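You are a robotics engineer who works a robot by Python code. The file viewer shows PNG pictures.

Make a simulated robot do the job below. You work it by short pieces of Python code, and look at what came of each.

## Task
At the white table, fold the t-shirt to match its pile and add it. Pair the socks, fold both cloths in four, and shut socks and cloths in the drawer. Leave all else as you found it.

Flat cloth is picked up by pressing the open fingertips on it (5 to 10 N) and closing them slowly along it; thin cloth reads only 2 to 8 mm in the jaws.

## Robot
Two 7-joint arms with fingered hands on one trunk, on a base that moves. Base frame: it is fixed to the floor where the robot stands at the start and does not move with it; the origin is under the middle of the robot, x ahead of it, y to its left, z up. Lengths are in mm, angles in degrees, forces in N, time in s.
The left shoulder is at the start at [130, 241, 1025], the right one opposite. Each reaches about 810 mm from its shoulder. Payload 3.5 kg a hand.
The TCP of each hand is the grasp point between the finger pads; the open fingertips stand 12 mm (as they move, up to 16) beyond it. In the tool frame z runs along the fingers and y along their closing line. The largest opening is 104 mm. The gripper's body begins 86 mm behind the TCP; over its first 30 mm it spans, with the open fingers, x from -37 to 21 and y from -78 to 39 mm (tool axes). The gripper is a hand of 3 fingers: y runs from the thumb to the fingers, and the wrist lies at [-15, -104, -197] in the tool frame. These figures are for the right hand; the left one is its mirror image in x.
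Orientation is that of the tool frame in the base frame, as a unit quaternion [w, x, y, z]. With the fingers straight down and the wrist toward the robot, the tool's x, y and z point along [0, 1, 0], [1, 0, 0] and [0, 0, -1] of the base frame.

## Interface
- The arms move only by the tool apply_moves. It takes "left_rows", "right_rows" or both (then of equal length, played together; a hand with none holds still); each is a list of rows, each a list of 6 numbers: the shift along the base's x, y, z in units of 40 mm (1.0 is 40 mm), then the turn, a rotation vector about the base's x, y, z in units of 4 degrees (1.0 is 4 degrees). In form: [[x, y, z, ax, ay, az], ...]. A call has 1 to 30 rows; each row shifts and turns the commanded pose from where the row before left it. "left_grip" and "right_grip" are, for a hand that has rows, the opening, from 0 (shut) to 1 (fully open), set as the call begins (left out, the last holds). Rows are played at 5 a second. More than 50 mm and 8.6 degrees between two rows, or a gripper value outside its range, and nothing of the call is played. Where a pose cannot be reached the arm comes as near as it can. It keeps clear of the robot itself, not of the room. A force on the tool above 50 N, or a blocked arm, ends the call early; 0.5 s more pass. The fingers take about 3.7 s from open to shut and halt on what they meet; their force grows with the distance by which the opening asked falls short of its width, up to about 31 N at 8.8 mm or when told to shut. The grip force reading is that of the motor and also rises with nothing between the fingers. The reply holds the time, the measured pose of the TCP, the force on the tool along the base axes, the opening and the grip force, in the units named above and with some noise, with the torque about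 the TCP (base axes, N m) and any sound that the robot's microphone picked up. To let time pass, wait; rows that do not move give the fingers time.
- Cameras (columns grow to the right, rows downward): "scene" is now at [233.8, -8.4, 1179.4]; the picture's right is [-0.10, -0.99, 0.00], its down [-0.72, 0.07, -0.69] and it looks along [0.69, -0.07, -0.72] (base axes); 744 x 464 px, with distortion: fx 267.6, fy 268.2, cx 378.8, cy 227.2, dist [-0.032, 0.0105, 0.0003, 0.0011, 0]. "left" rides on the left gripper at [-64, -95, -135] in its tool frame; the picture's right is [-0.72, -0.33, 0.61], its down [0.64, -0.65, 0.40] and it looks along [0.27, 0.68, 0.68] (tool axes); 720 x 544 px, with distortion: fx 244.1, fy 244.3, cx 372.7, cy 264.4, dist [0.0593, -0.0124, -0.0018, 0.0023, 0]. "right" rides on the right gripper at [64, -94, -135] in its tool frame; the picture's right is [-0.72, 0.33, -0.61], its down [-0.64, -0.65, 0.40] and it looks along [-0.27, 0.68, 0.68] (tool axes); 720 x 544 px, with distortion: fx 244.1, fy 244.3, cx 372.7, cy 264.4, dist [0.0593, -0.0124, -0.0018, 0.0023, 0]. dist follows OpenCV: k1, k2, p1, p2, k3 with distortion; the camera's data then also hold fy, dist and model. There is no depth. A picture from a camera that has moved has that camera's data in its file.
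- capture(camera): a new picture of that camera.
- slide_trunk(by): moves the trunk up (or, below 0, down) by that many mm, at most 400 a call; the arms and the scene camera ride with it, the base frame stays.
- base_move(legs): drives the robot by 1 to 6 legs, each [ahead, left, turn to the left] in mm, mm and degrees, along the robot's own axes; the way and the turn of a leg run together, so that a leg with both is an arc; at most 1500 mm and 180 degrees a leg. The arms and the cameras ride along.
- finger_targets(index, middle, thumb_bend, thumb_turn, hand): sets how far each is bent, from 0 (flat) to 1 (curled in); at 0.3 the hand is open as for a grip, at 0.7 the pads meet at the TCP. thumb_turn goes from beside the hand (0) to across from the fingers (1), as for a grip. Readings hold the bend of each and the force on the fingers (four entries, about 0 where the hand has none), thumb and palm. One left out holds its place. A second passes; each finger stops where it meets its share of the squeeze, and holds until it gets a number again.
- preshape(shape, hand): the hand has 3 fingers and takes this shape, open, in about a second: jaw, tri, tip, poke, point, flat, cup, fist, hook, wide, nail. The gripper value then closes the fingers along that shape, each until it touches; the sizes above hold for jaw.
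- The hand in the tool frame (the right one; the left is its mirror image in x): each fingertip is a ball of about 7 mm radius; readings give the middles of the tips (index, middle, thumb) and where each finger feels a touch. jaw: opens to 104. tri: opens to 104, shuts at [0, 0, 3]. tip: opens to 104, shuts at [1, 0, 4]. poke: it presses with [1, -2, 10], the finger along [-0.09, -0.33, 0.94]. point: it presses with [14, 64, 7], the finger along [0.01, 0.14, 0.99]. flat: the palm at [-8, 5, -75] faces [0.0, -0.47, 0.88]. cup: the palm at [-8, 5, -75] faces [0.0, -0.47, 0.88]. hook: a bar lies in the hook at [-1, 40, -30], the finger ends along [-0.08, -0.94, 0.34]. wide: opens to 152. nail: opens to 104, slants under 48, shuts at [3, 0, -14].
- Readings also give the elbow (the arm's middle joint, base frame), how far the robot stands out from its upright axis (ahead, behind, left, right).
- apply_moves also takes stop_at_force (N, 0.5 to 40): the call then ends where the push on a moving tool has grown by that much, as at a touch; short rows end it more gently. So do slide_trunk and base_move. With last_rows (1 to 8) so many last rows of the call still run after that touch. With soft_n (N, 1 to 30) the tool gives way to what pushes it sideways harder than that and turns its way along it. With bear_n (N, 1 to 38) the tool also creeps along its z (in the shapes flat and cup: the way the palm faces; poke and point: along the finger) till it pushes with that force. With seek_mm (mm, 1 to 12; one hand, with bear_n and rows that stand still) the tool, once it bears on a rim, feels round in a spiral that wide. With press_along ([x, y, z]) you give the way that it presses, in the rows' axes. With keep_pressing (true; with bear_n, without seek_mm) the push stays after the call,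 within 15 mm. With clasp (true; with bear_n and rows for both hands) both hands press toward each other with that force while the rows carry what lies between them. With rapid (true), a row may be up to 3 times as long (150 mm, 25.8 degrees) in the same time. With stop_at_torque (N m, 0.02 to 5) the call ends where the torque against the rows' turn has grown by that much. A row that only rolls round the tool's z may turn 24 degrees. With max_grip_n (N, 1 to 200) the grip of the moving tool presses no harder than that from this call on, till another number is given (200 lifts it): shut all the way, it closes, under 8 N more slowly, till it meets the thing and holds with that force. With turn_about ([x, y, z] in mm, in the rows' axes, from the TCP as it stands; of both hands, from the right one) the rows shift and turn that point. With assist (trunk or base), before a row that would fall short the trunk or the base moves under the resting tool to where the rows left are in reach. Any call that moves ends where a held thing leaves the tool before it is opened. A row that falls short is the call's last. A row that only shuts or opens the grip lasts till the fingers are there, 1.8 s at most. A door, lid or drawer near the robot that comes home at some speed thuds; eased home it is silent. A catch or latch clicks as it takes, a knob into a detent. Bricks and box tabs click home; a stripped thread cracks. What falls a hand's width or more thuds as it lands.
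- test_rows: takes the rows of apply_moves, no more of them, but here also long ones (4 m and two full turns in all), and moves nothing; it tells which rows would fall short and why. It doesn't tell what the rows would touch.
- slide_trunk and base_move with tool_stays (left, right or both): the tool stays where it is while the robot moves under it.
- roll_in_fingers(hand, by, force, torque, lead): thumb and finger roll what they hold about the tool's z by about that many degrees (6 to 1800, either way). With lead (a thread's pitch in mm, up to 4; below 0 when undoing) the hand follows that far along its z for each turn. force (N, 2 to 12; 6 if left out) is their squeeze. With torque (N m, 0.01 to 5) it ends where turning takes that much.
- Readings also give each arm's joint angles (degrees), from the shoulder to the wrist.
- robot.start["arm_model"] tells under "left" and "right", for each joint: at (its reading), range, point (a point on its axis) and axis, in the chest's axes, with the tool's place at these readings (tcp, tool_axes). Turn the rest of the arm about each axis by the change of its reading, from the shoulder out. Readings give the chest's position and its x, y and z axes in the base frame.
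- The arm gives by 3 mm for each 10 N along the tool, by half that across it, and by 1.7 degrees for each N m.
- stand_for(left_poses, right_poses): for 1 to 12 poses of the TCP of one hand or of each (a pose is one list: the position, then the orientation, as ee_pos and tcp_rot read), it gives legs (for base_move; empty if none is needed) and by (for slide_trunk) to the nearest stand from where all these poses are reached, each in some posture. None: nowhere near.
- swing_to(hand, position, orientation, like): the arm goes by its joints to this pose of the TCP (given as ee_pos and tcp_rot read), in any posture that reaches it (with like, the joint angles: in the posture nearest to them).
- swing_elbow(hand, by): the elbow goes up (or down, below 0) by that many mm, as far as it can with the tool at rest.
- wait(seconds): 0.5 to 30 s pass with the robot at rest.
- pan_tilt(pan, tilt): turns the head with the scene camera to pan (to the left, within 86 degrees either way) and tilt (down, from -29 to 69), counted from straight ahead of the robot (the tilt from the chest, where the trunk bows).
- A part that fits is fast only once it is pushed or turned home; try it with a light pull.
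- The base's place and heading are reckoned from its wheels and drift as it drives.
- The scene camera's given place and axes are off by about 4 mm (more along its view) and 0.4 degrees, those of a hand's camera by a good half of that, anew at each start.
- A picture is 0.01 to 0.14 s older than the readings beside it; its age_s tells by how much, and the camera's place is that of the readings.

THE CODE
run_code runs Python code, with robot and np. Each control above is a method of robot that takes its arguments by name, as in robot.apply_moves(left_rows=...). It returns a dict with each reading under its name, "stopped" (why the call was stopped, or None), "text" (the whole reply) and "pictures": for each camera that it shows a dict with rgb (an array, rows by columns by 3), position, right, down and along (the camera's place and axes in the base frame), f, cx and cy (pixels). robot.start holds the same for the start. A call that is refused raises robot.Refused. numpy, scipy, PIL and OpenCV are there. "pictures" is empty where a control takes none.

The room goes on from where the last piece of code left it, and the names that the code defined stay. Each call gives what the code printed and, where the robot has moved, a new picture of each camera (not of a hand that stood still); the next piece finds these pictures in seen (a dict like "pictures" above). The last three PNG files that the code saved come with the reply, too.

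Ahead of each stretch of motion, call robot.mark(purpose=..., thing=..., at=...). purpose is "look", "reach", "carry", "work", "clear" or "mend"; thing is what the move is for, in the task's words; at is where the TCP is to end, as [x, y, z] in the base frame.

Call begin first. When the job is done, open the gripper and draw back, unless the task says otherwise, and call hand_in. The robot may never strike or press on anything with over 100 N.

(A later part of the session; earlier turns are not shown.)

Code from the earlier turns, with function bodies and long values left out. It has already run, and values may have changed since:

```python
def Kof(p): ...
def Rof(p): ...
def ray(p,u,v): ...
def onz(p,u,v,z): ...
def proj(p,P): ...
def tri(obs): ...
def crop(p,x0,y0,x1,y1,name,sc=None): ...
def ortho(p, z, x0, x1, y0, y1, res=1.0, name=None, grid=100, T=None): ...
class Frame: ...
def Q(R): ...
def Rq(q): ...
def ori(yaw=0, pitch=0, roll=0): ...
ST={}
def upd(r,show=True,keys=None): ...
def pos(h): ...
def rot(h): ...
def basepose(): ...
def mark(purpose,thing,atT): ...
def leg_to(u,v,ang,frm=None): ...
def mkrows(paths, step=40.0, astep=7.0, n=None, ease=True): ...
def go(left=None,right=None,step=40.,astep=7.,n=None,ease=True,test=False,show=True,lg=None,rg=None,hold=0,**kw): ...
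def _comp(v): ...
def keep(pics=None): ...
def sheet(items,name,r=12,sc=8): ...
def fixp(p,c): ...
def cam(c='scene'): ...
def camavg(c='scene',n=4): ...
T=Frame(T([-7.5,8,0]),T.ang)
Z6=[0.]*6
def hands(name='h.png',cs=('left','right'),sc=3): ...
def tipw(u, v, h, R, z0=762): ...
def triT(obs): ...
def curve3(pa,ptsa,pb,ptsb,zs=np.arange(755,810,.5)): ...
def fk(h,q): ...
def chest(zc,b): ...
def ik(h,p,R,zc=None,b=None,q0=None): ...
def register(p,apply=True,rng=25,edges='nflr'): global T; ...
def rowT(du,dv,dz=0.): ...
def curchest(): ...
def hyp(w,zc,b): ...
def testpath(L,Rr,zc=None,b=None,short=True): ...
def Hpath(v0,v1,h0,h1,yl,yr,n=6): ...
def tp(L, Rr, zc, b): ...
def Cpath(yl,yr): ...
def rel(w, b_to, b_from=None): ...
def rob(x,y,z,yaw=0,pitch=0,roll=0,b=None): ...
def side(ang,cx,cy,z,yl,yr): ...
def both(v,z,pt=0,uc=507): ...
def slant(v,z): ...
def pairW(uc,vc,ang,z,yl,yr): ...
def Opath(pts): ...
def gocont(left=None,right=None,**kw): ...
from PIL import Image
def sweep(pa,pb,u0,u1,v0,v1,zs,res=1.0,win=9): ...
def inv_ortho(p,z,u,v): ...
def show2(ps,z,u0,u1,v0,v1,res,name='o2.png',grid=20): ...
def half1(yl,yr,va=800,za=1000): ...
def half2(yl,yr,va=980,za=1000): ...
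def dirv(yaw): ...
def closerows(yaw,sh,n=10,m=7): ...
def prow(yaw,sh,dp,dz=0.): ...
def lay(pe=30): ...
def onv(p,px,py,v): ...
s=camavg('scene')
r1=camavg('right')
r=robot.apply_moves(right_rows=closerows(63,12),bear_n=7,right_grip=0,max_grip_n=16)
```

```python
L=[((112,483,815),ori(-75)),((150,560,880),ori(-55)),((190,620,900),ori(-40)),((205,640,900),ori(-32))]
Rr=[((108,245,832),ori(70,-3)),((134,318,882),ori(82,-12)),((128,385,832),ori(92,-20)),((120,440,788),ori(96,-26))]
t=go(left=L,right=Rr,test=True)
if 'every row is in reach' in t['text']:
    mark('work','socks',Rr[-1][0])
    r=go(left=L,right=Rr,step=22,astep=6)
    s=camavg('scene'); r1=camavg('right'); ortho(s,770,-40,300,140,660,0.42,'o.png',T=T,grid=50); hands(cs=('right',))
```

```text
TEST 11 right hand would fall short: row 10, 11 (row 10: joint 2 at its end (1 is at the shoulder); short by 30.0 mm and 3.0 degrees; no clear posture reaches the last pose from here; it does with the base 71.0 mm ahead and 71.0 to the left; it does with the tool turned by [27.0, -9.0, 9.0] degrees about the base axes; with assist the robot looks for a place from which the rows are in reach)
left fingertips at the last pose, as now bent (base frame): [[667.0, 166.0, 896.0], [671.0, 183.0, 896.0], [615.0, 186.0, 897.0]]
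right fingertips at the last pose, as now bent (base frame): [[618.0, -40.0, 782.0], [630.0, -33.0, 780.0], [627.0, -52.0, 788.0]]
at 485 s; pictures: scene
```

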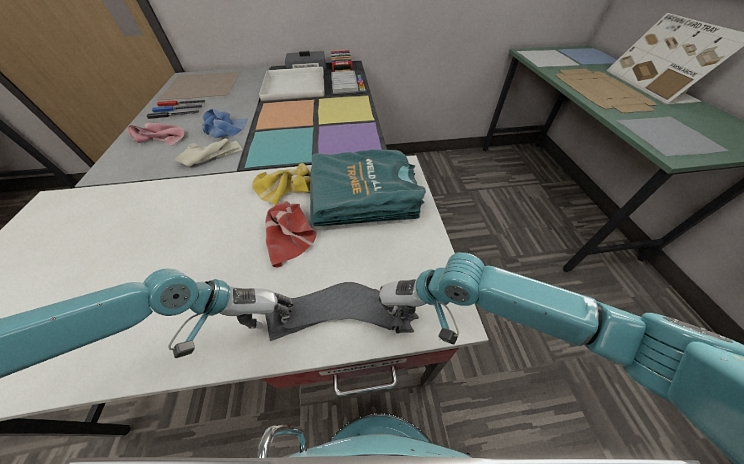

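```python
for pe in (-8,0):
    Rr=[((108,245,832),ori(70,0)),((134,318,882),ori(82,pe*.5)),((128,385,832),ori(92,pe)),((120,440,788),ori(96,pe))]
    t=go(left=L,right=Rr,test=True)
    if 'every row is in reach' in t['text']:
        mark('work','socks',Rr[-1][0])
        r=go(left=L,right=Rr,step=22,astep=6)
        s=camavg('scene'); r1=camavg('right'); ortho(s,770,-40,300,140,660,0.42,'o.png',T=T,grid=50); hands(cs=('right',)); break
```

```text
TEST 11 every row is in reach
left fingertips at the last pose, as now bent (base frame): [[667.0, 166.0, 896.0], [671.0, 183.0, 896.0], [615.0, 186.0, 897.0]]
right fingertips at the last pose, as now bent (base frame): [[617.0, -39.0, 782.0], [629.0, -32.0, 781.0], [627.0, -52.0, 783.0]]
t 489.4 stopped: None
  left T [205.6 639.9 899.6] F [-0.7, -0.2, -0.2] gap 39.2 gf 0.1 elb [-111.  811. 1207.] q [42.2, 86.5, -60.3, 106.6, 82.6, -31.0, -4.2]
  right T [119.8 438.2 785.4] F [2.1, -2.9, 0.4] gap 0.0 gf 15.8 elb [ -24.  158. 1085.] q [61.9, -23.5, -89.6, 37.0, 82.3, -53.2, -50.6]
  > left joints allow a turn about the tool's z of: [0.0, 0.0]
  > right joints allow a turn about the tool's z of: [70.0, 0.0]
at 489 s; pictures: scene, right, left, o.png, h.png
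```

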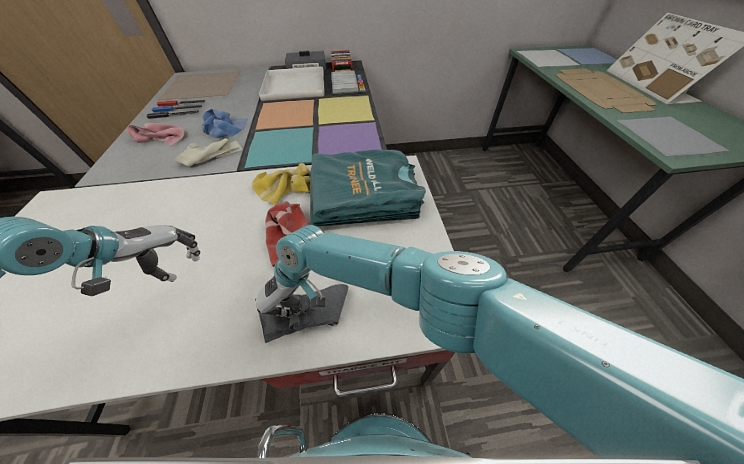

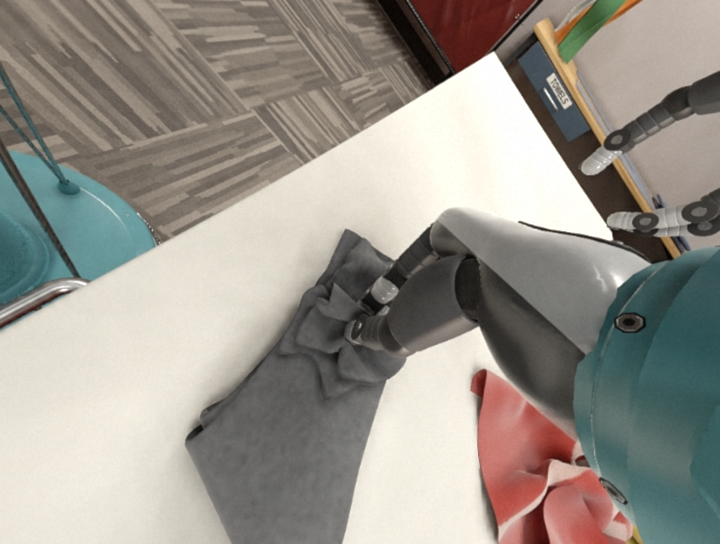

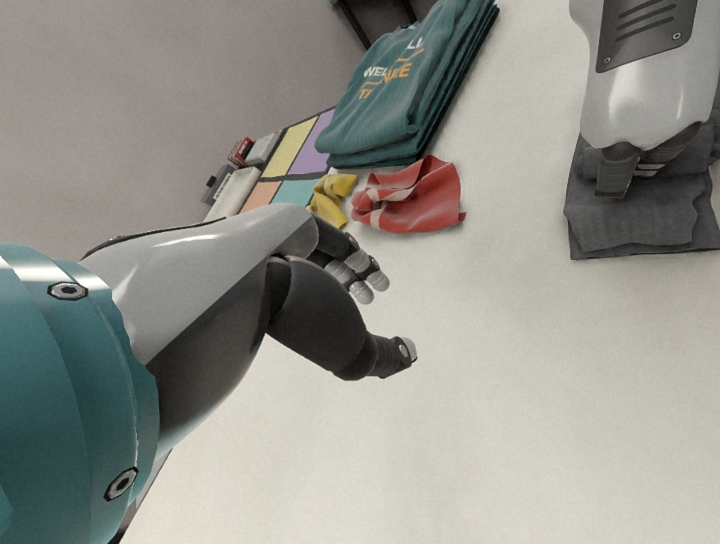

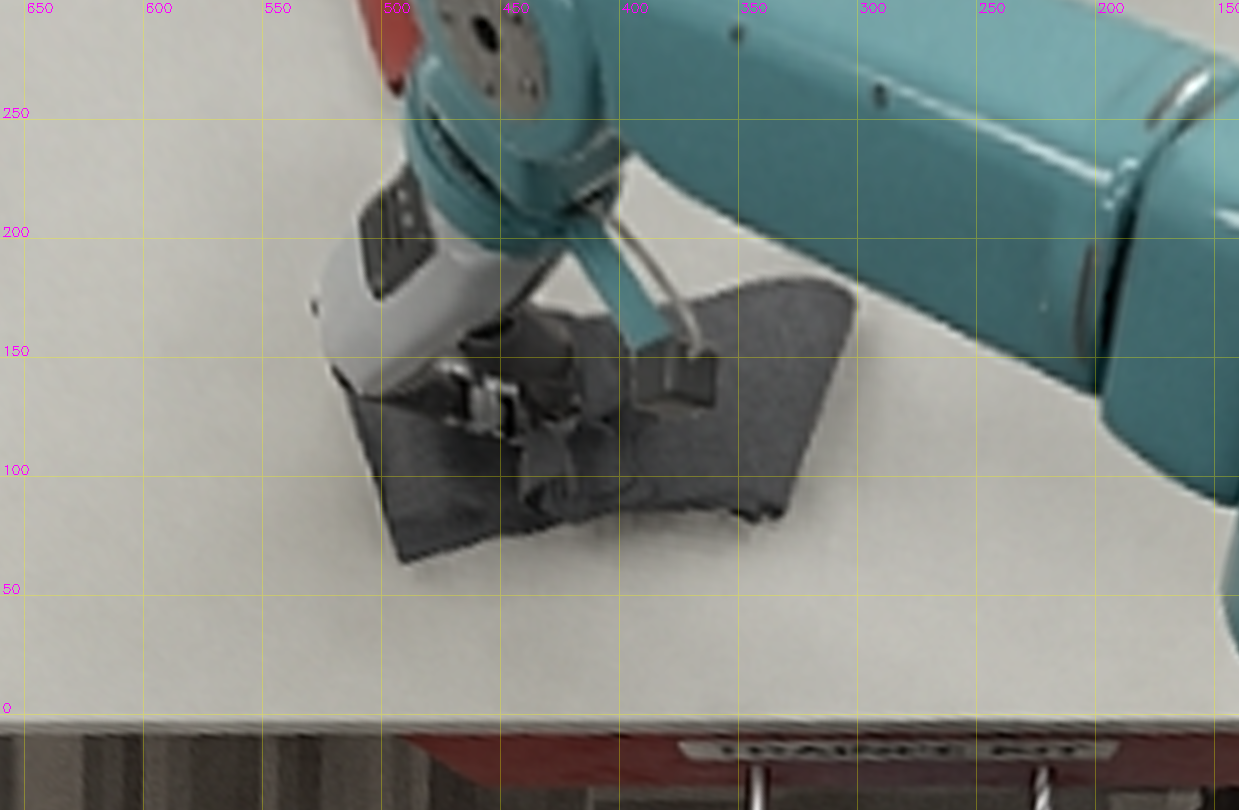

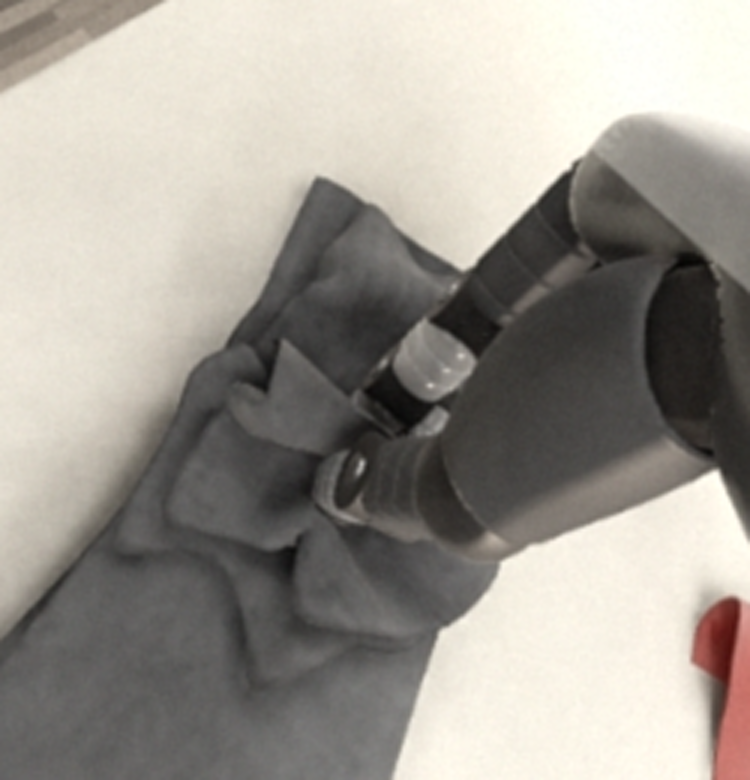

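```python
mark('clear','socks',(120,380,900))
r=gocont(right=[((120,439,790),None)],n=4,rg=0.25,show=False)
r=gocont(right=[((120,439,830),ori(92,-4)),((120,330,900),ori(50)),((130,230,930),ori(15))],astep=8,rg=0.38)
s=camavg('scene'); l=camavg('left'); r1=camavg('right')
s_c0,l_c0,r_c0=s,l,r1
crop(s,235,155,365,350,'s.png',6); crop(l,300,140,480,250,'l.png',7)
```

```text
t 494.6 stopped: None
  left T [205.7 639.9 899.7] F [-0.4, 0.3, -0.3] gap 39.2 gf 0.0 elb [-111.  811. 1206.] q [42.3, 86.6, -60.3, 106.7, 82.7, -31.1, -4.3]
  right T [130.7 230.2 930.2] F [0.0, -0.4, -0.4] gap 39.2 gf 0.0 elb [ -26.  -81. 1091.] q [65.7, 22.6, -80.7, 118.6, 29.8, -85.4, 66.1]
  > right joints allow a turn about the tool's z of: [110.0, -220.0]
at 495 s; pictures: scene, right, s.png, l.png
```

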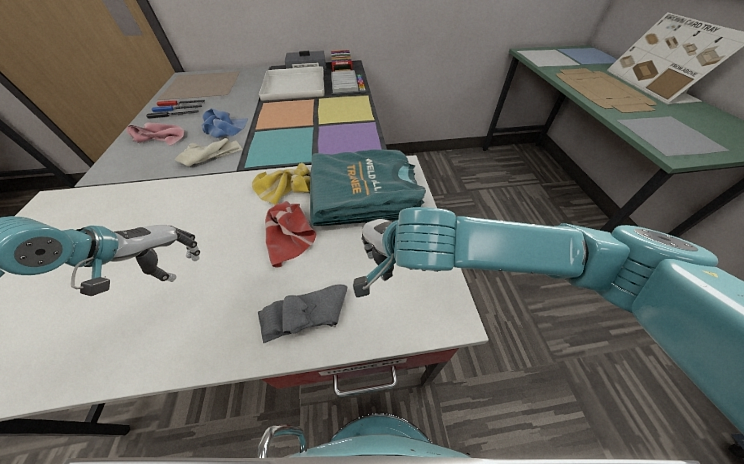

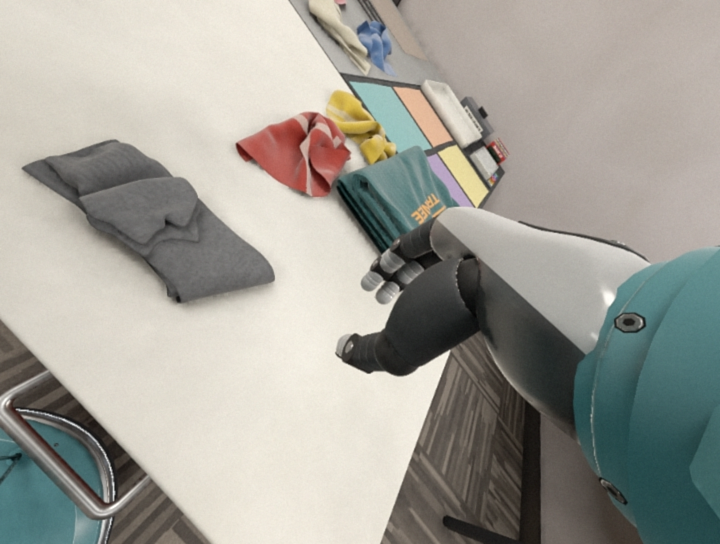

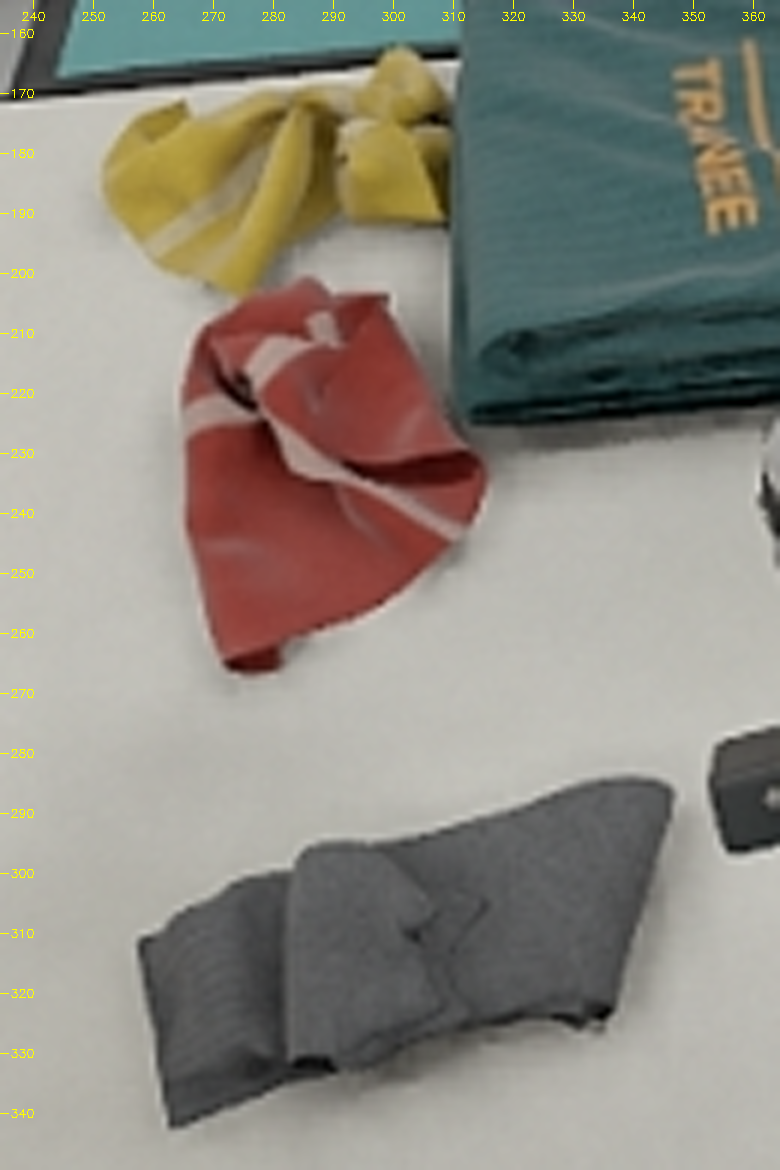

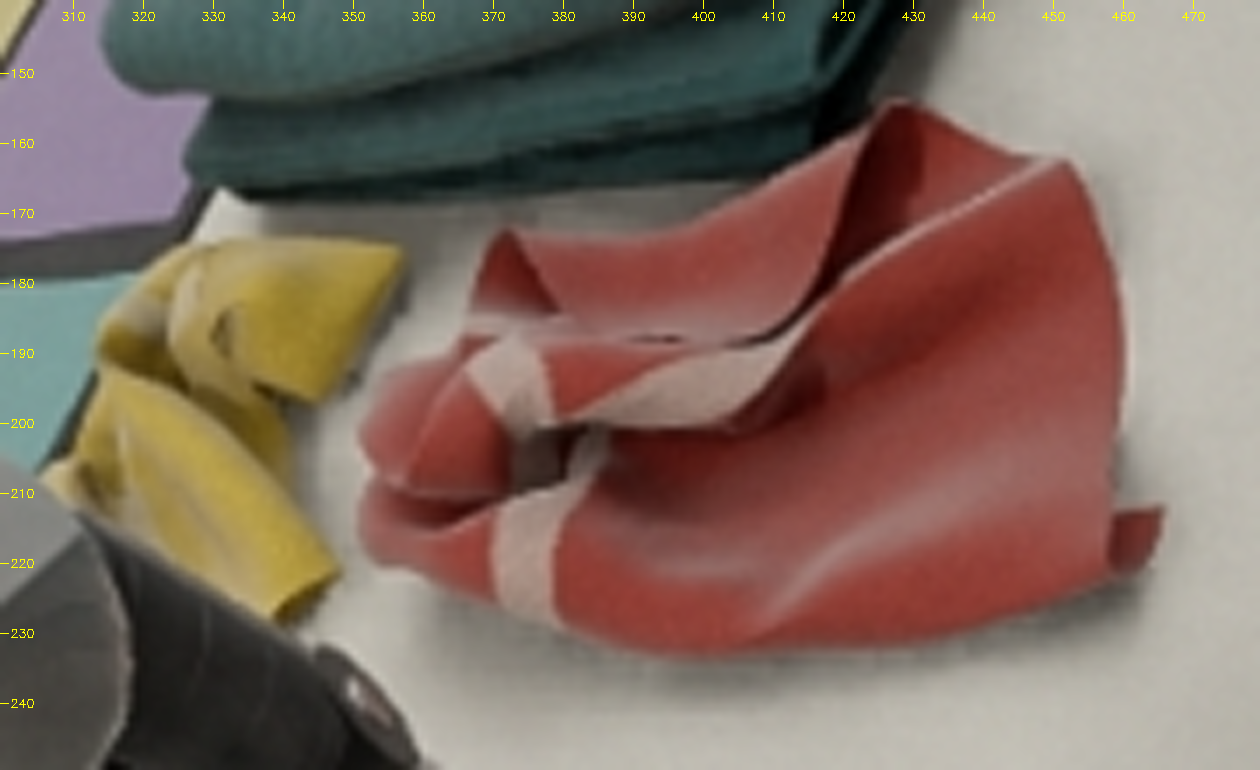

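```python
mark('reach','red cloth',(230,500,880))
r=robot.base_move(legs=[leg_to(-250,690,0)]); upd(r)
s=camavg('scene'); register(s,rng=40); register(s); print(basepose(),pos('left'),pos('right'))
r_c1=camavg('right'); s_c1=s
L=[((170,960,920),ori(-25))]; Rr=[((215,500,885),ori(15))]
t=go(left=L,right=Rr,test=True)
if 'every row is in reach' in t['text']:
    r=go(left=L,right=Rr)
    s=camavg('scene'); l=camavg('left'); r1=camavg('right')
    crop(r1,230,130,480,380,'r.png',4); crop(s_c1,400,150,540,280,'s.png',8); crop(r_c1,330,130,720,544,'l.png',2)
```

```text
t 497.4 stopped: None
  left T [ 183.4 1100.1  899.6] F [-0.4, -0.2, -0.3] gap 39.2 gf 0.1 elb [-154. 1224. 1206.] q [42.2, 86.6, -60.3, 106.7, 82.7, -31.1, -4.3]
  right T [168.4 684.  930.2] F [-0.1, -0.5, -0.6] gap 39.2 gf 0.1 elb [  58.  352. 1091.] q [65.7, 22.7, -80.7, 118.7, 29.8, -85.4, 66.1]
reg [-0.07 -2.16  0.14] {'n': (51, -0.4), 'f': (29, -2.8), 'l': (28, 0.1), 'r': (0, 0.0)}
reg [0.03 0.21 0.01] {'n': (51, -0.5), 'f': (31, -2.6), 'l': (25, -0.2), 'r': (4, -9.2)}
[-2.51675390e+02  6.85451013e+02 -5.79451227e-01] [ 184.51021966 1102.50244115  899.6       ] [168.48715543 686.39203343 930.2       ]
TEST 6 every row is in reach
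left fingertips at the last pose, as now bent (base frame): [[539.0, 462.0, 917.0], [542.0, 479.0, 917.0], [486.0, 475.0, 918.0]]
right fingertips at the last pose, as now bent (base frame): [[713.0, 65.0, 881.0], [722.0, 51.0, 881.0], [671.0, 31.0, 882.0]]
t 499.0 stopped: None
  left T [170.1 959.8 920.6] F [-0.7, 0.2, -0.3] gap 39.2 gf 0.1 elb [-114. 1212. 1161.] q [43.9, 74.6, -57.1, 127.3, 49.8, -50.9, 33.4]
  right T [214.7 499.6 885.1] F [-0.7, 0.3, 0.1] gap 39.2 gf 0.1 elb [ -29.  221. 1116.] q [59.3, 53.2, -76.7, 118.4, 32.9, -62.4, 56.8]
  > left joints allow a turn about the tool's z of: [200.0, -130.0]
  > right joints allow a turn about the tool's z of: [120.0, -210.0]
at 499 s; pictures: scene, right, left, r.png, s.png, l.png
```

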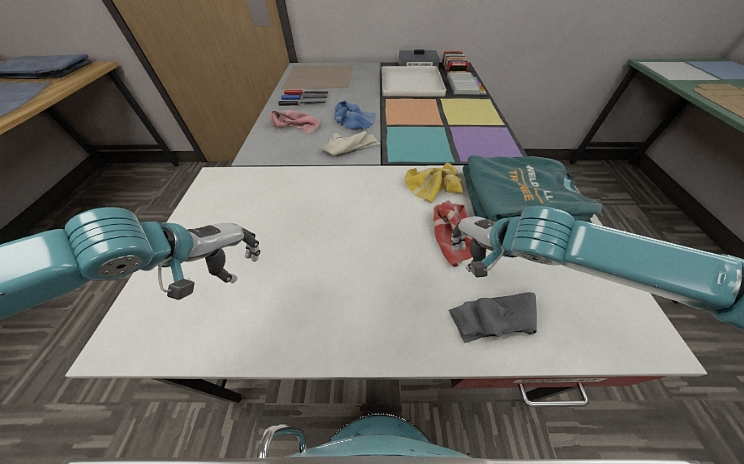

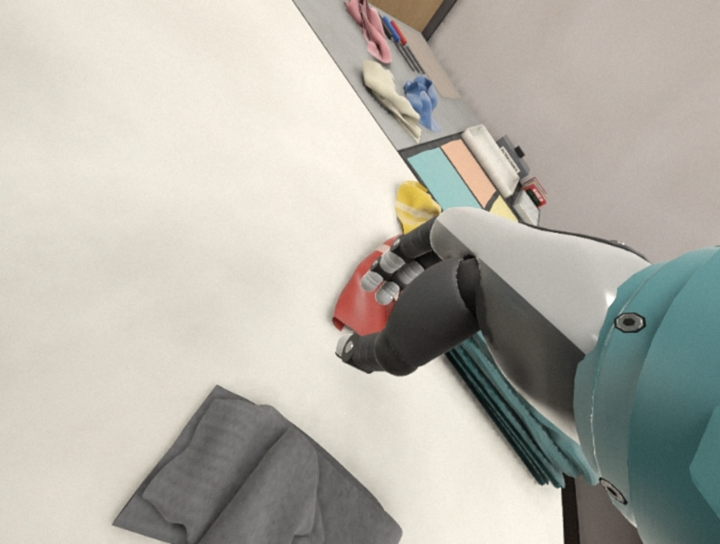

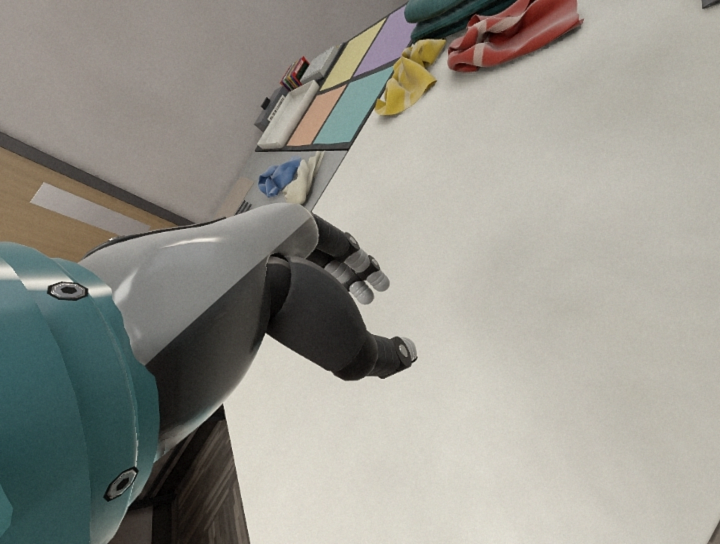

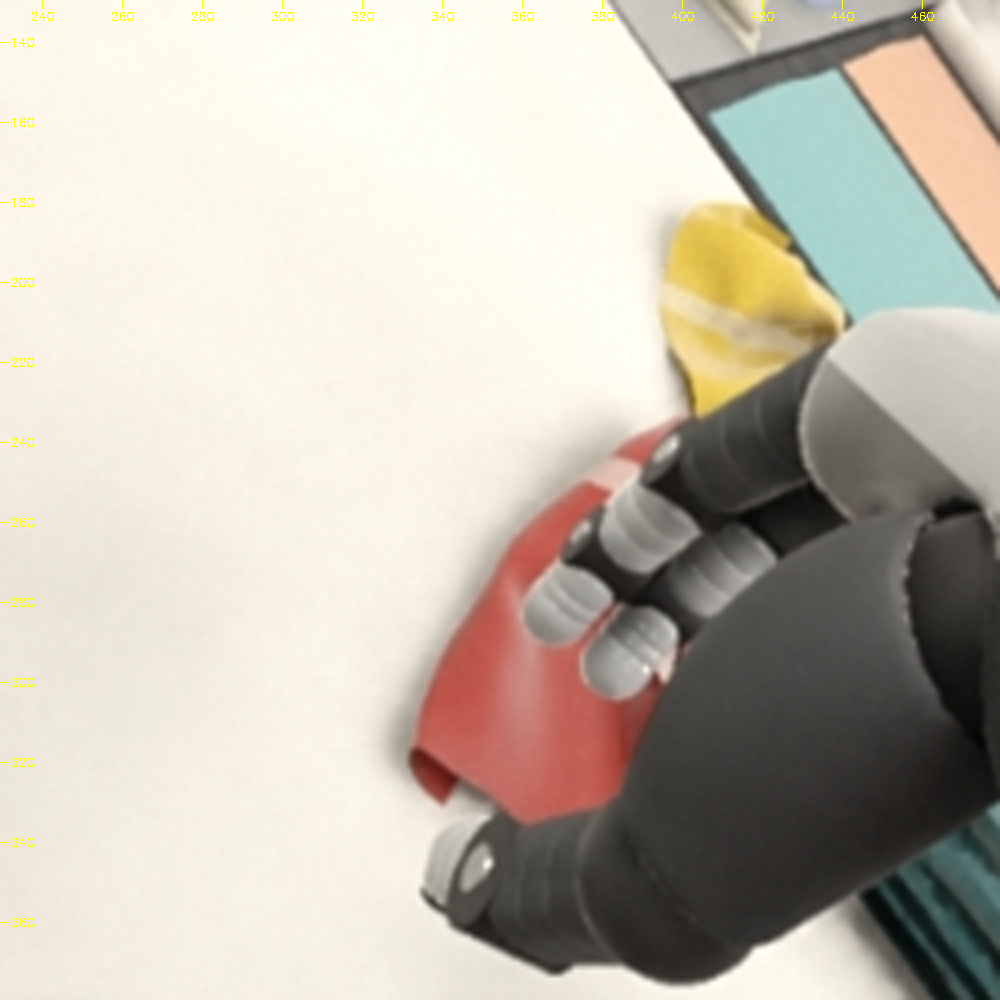

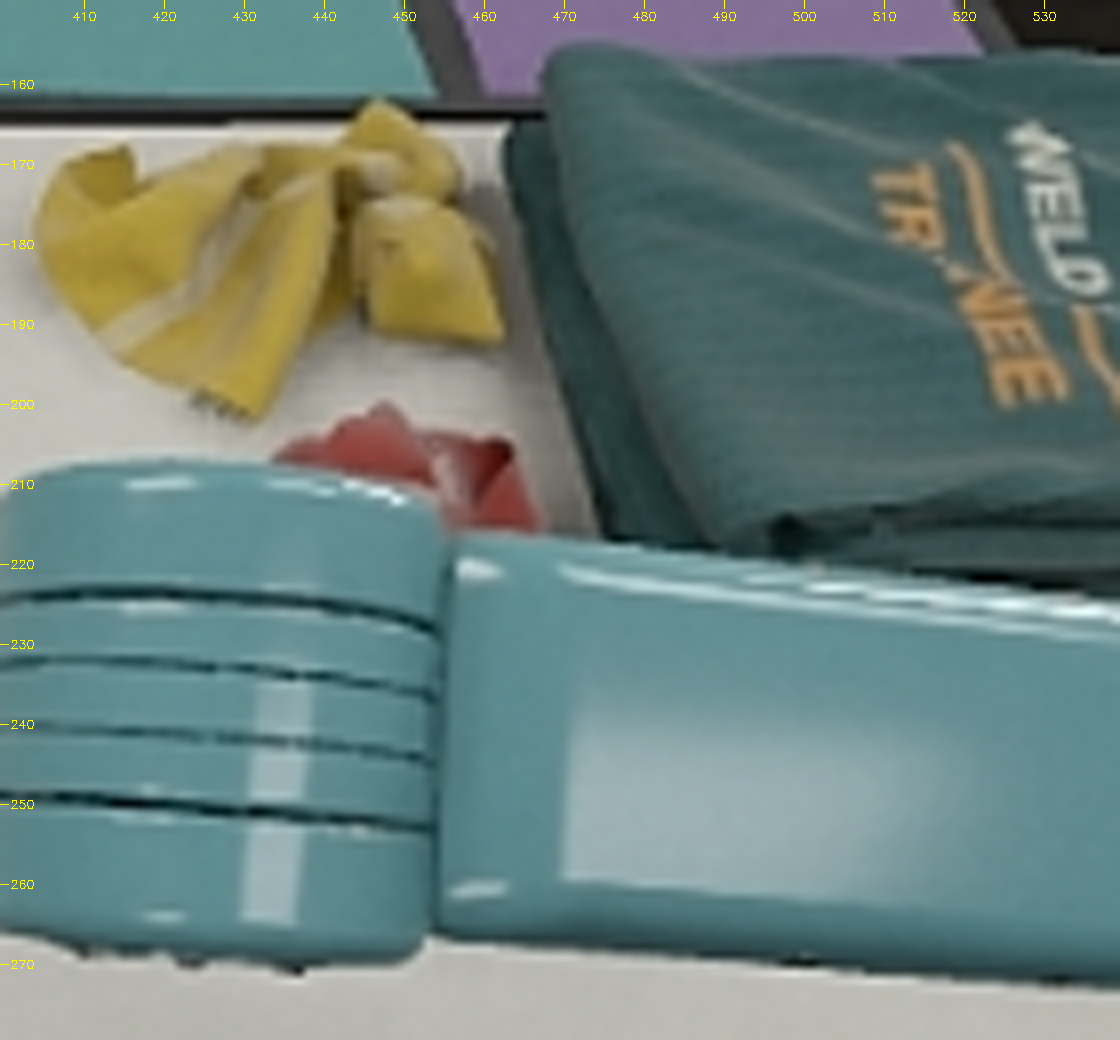

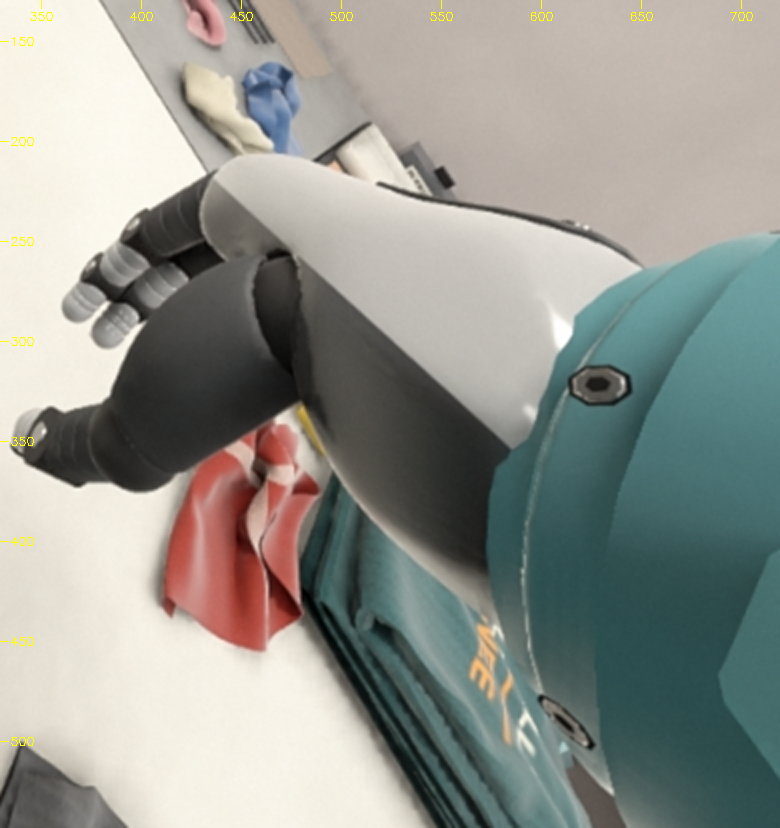

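```python
print('corner',triT([(r1,340.5,330),(r_c1,415,437)]),'curl',triT([(r1,332,318),(r_c1,411,430)]))
show2([r1,r_c1,s_c0],770,240,380,420,560,.3,grid=20)
Rr=[((262,497,830),ori(75)),((275,497,800),ori(92)),((275,497,778),ori(92))]
R2=[((265,520,860),ori(85)),((240,600,1050),ori(60,30)),((230,640,1230),ori(45,60))]
t=go(right=Rr+R2,test=True)
```

```text
corner (array([268.9, 472.4, 758.7]), [0.1, 0.1]) curl (array([260.7, 492.9, 772.2]), [0.8, 0.8])
TEST 29 every row is in reach
right fingertips at the last pose, as now bent (base frame): [[669.0, 202.0, 1251.0], [684.0, 194.0, 1251.0], [661.0, 174.0, 1205.0]]
at 499 s; pictures: scene, o2.png
```

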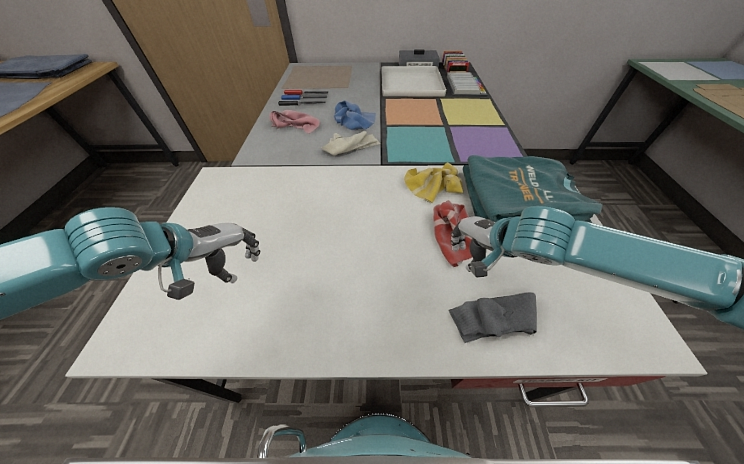

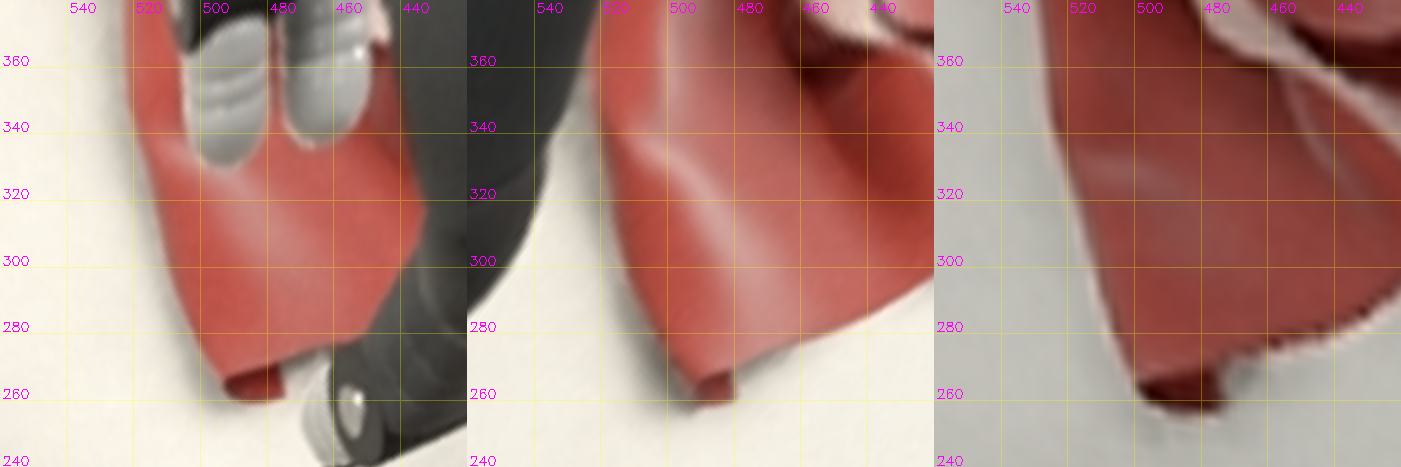

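```python
mark('reach','red cloth',(276,497,775))
r=go(right=[((262,497,835),ori(72)),((276,497,805),ori(93)),((276,497,778),ori(95))],rg=0.34,astep=8,step=30)
r=robot.apply_moves(right_rows=[Z6]*3,bear_n=5); upd(r,False)
hands('h0.png',cs=('right',))
r=robot.apply_moves(right_rows=closerows(95,-8,9,6),bear_n=5,right_grip=0,max_grip_n=14); upd(r)
print(ST['right_fingertips']); hands(cs=('right',))
```

```text
t 502.1 stopped: None
  left T [170.1 960.1 920.5] F [-0.7, -0.2, -1.0] gap 39.2 gf 0.1 elb [-114. 1212. 1161.] q [43.9, 74.7, -57.1, 127.2, 49.9, -50.8, 33.3]
  right T [275.7 497.4 777.1] F [2.0, -2.2, -1.4] gap 34.6 gf 0.1 elb [  49.  342. 1086.] q [63.7, 25.3, -76.6, 43.3, 110.7, -65.0, -93.2]
  > right joints allow a turn about the tool's z of: [40.0, -10.0]
t 505.5 stopped: None
  left T [169.7 960.2 920.7] F [-0.4, -0.4, -0.6] gap 39.2 gf 0.2 elb [-114. 1212. 1161.] q [43.9, 74.7, -57.2, 127.2, 49.9, -50.7, 33.3]
  right T [277.6 490.4 773.2] F [1.1, -2.5, 6.2] gap 0.0 gf 14.4 elb [  50.  346. 1085.] q [63.5, 24.6, -75.8, 40.4, 110.7, -65.8, -95.5]
  > left_mean force: [-0.4, -0.34, -0.59]
  > right_mean force: [1.15, -2.61, 5.55]
  > right joints allow a turn about the tool's z of: [40.0, -10.0]
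[[6.0, 4.7, 4.6], [-11.9, 3.3, 3.8], [-0.1, -8.4, 3.8]]
at 506 s; pictures: scene, right, h0.png, h.png
```

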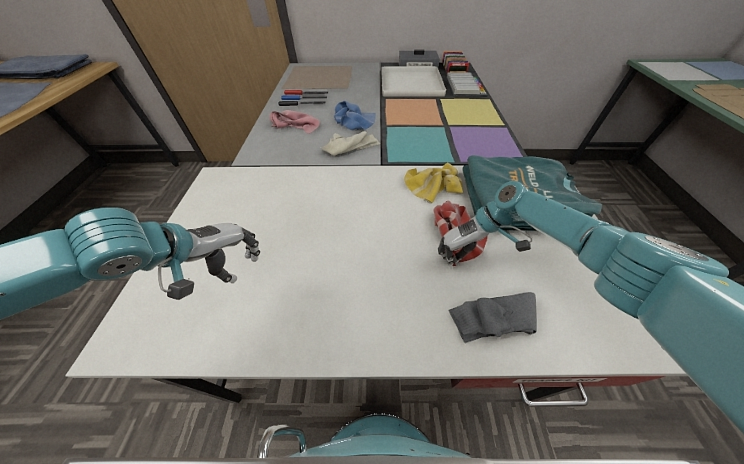

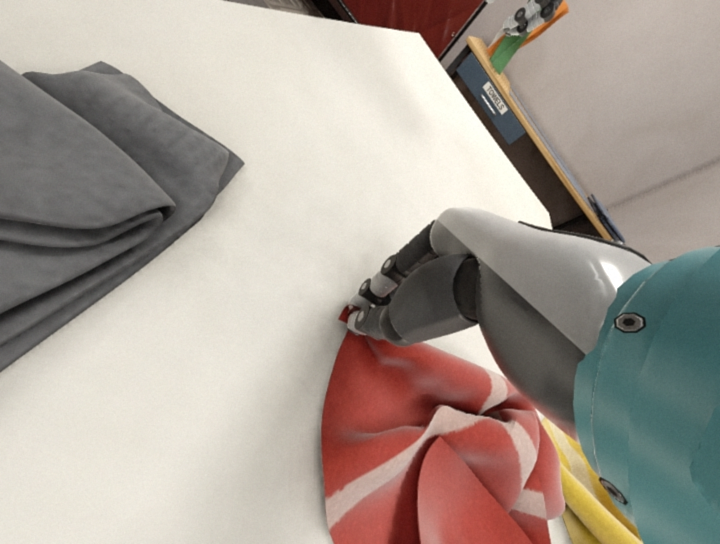

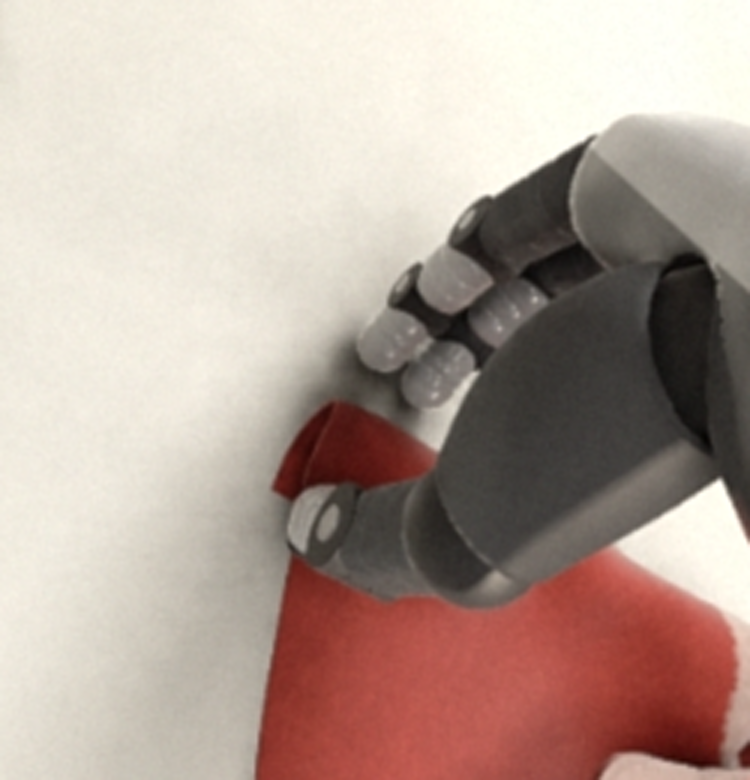

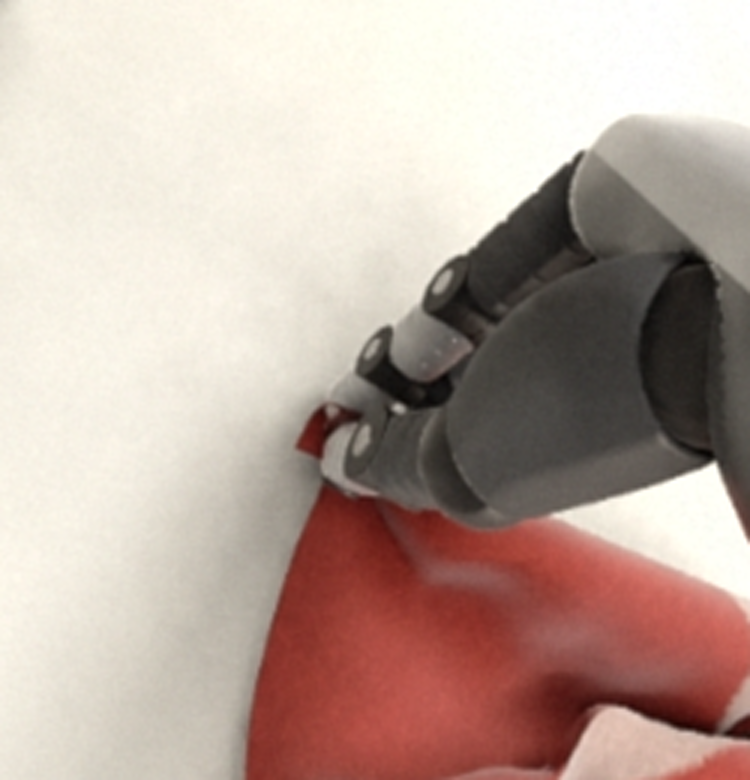

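```python
mark('carry','red cloth',(274,497,812))
r=go(right=[((275,494,808),None)],n=3)
print(ST['right_fingertips']); hands(cs=('right',))
```

```text
t 506.6 stopped: None
  left T [170.1 960.2 920.6] F [-0.6, -0.5, -0.3] gap 39.2 gf 0.0 elb [-115. 1212. 1161.] q [43.9, 74.7, -57.1, 127.2, 49.9, -50.7, 33.3]
  right T [274.4 493.  804.7] F [2.0, -1.8, -1.7] gap 0.0 gf 13.4 elb [  45.  319. 1097.] q [65.0, 29.8, -75.9, 52.0, 108.9, -65.7, -87.6]
  > right joints allow a turn about the tool's z of: [40.0, -20.0]
[[9.5, 3.1, 4.3], [-10.6, 3.1, 4.0], [-0.1, -6.2, 3.7]]
at 507 s; pictures: scene, right, h.png
```

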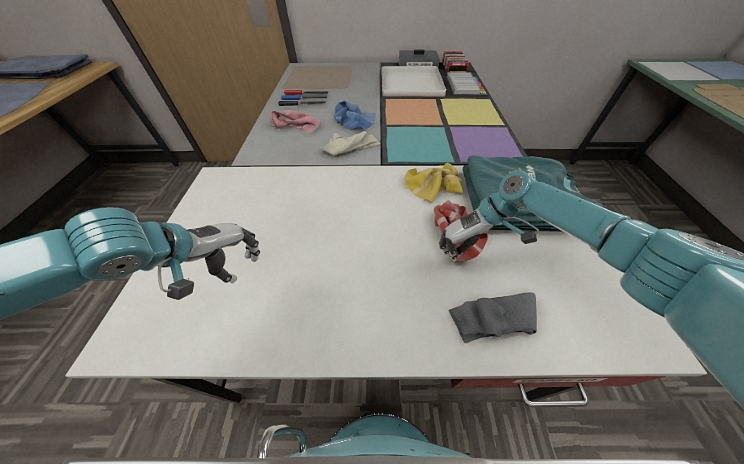

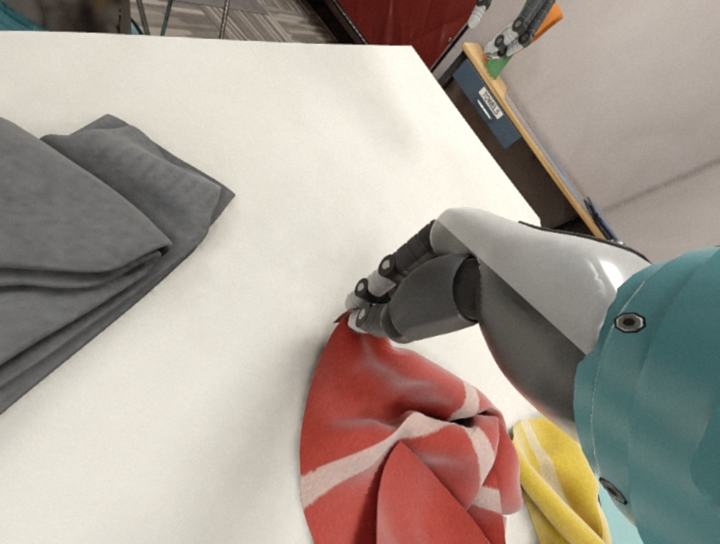

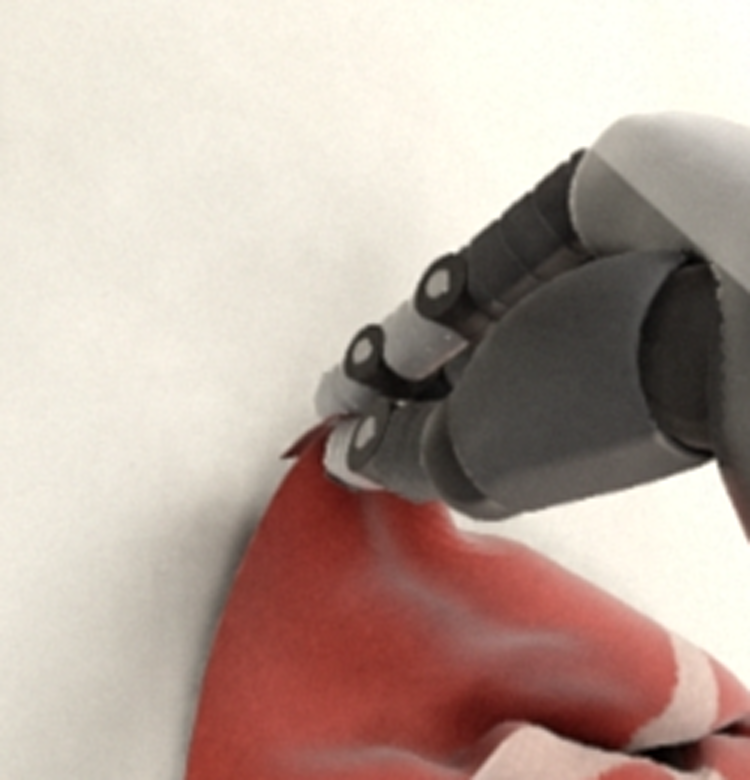

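```python
R2=[((290,520,900),ori(88,5)),((285,590,1060),ori(68,25)),((255,650,1225),ori(50,45))]
t=go(right=R2,test=True)
if 'every row is in reach' in t['text']:
    mark('carry','red cloth',R2[-1][0])
    r=go(right=R2,step=30,hold=2)
    print(ST['right_fingertips'])
    s=camavg('scene'); l=camavg('left'); r1=camavg('right'); crop(s,300,40,500,300,'s.png',4)
```

```text
TEST 14 every row is in reach
right fingertips at the last pose, as now bent (base frame): [[679.0, 209.0, 1224.0], [699.0, 201.0, 1224.0], [686.0, 199.0, 1218.0]]
t 511.5 stopped: None
  left T [170.1 960.1 920.5] F [-0.6, -0.3, -0.2] gap 39.2 gf 0.1 elb [-114. 1212. 1161.] q [43.9, 74.7, -57.1, 127.2, 49.9, -50.8, 33.3]
  right T [ 254.7  649.8 1225.6] F [-1.3, -1.4, -1.0] gap 0.0 gf 14.2 elb [  21.  238. 1191.] q [81.6, 48.1, -60.7, 122.7, 51.7, -35.8, 37.3]
  > left_mean force: [-0.24, -0.49, -0.21]
  > right_mean force: [-1.08, -1.56, -0.19]
  > right joints allow a turn about the tool's z of: [130.0, -10.0]
[[9.8, 2.7, 4.8], [-10.6, 3.1, 4.0], [-0.3, -7.1, 3.8]]
at 512 s; pictures: scene, right, s.png
```

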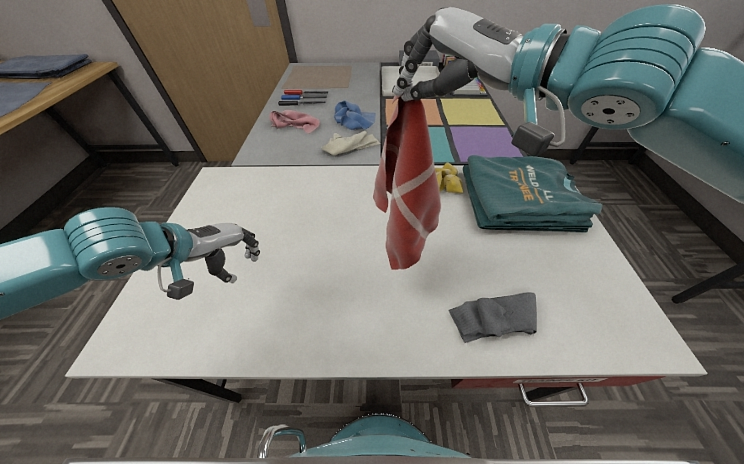

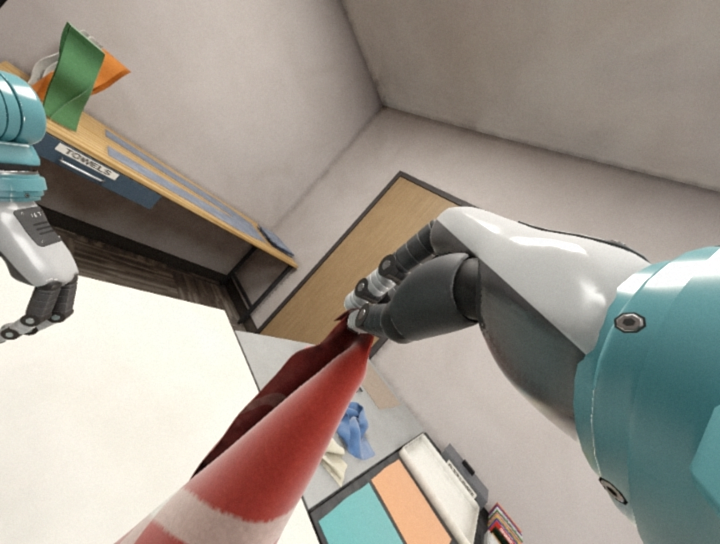

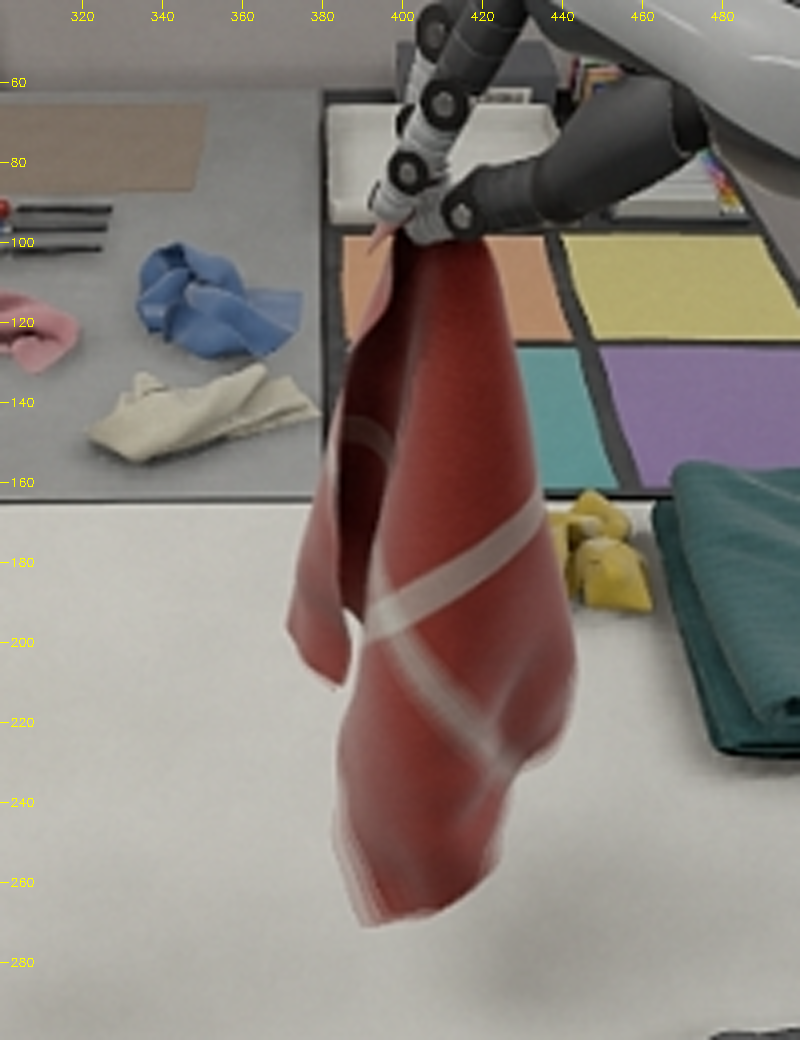

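```python
s=camavg('scene',2); l=camavg('left',2); Image.fromarray(l['rgb']).resize((1440,1088),Image.LANCZOS).save('l.png'); crop(s,340,150,460,290,'s.png',7)
for u in (230,260,290,320): 
    o=T.inv(s['position']); d=T.inv(np.array(s['position'])+ray(s,384,211))-o; print((o+d*(u-o[0])/d[0]).round())
```

```text
[ 230.  675. 1013.]
[260. 674. 981.]
[290. 673. 949.]
[320. 672. 917.]
at 516 s; pictures: l.png, s.png
```

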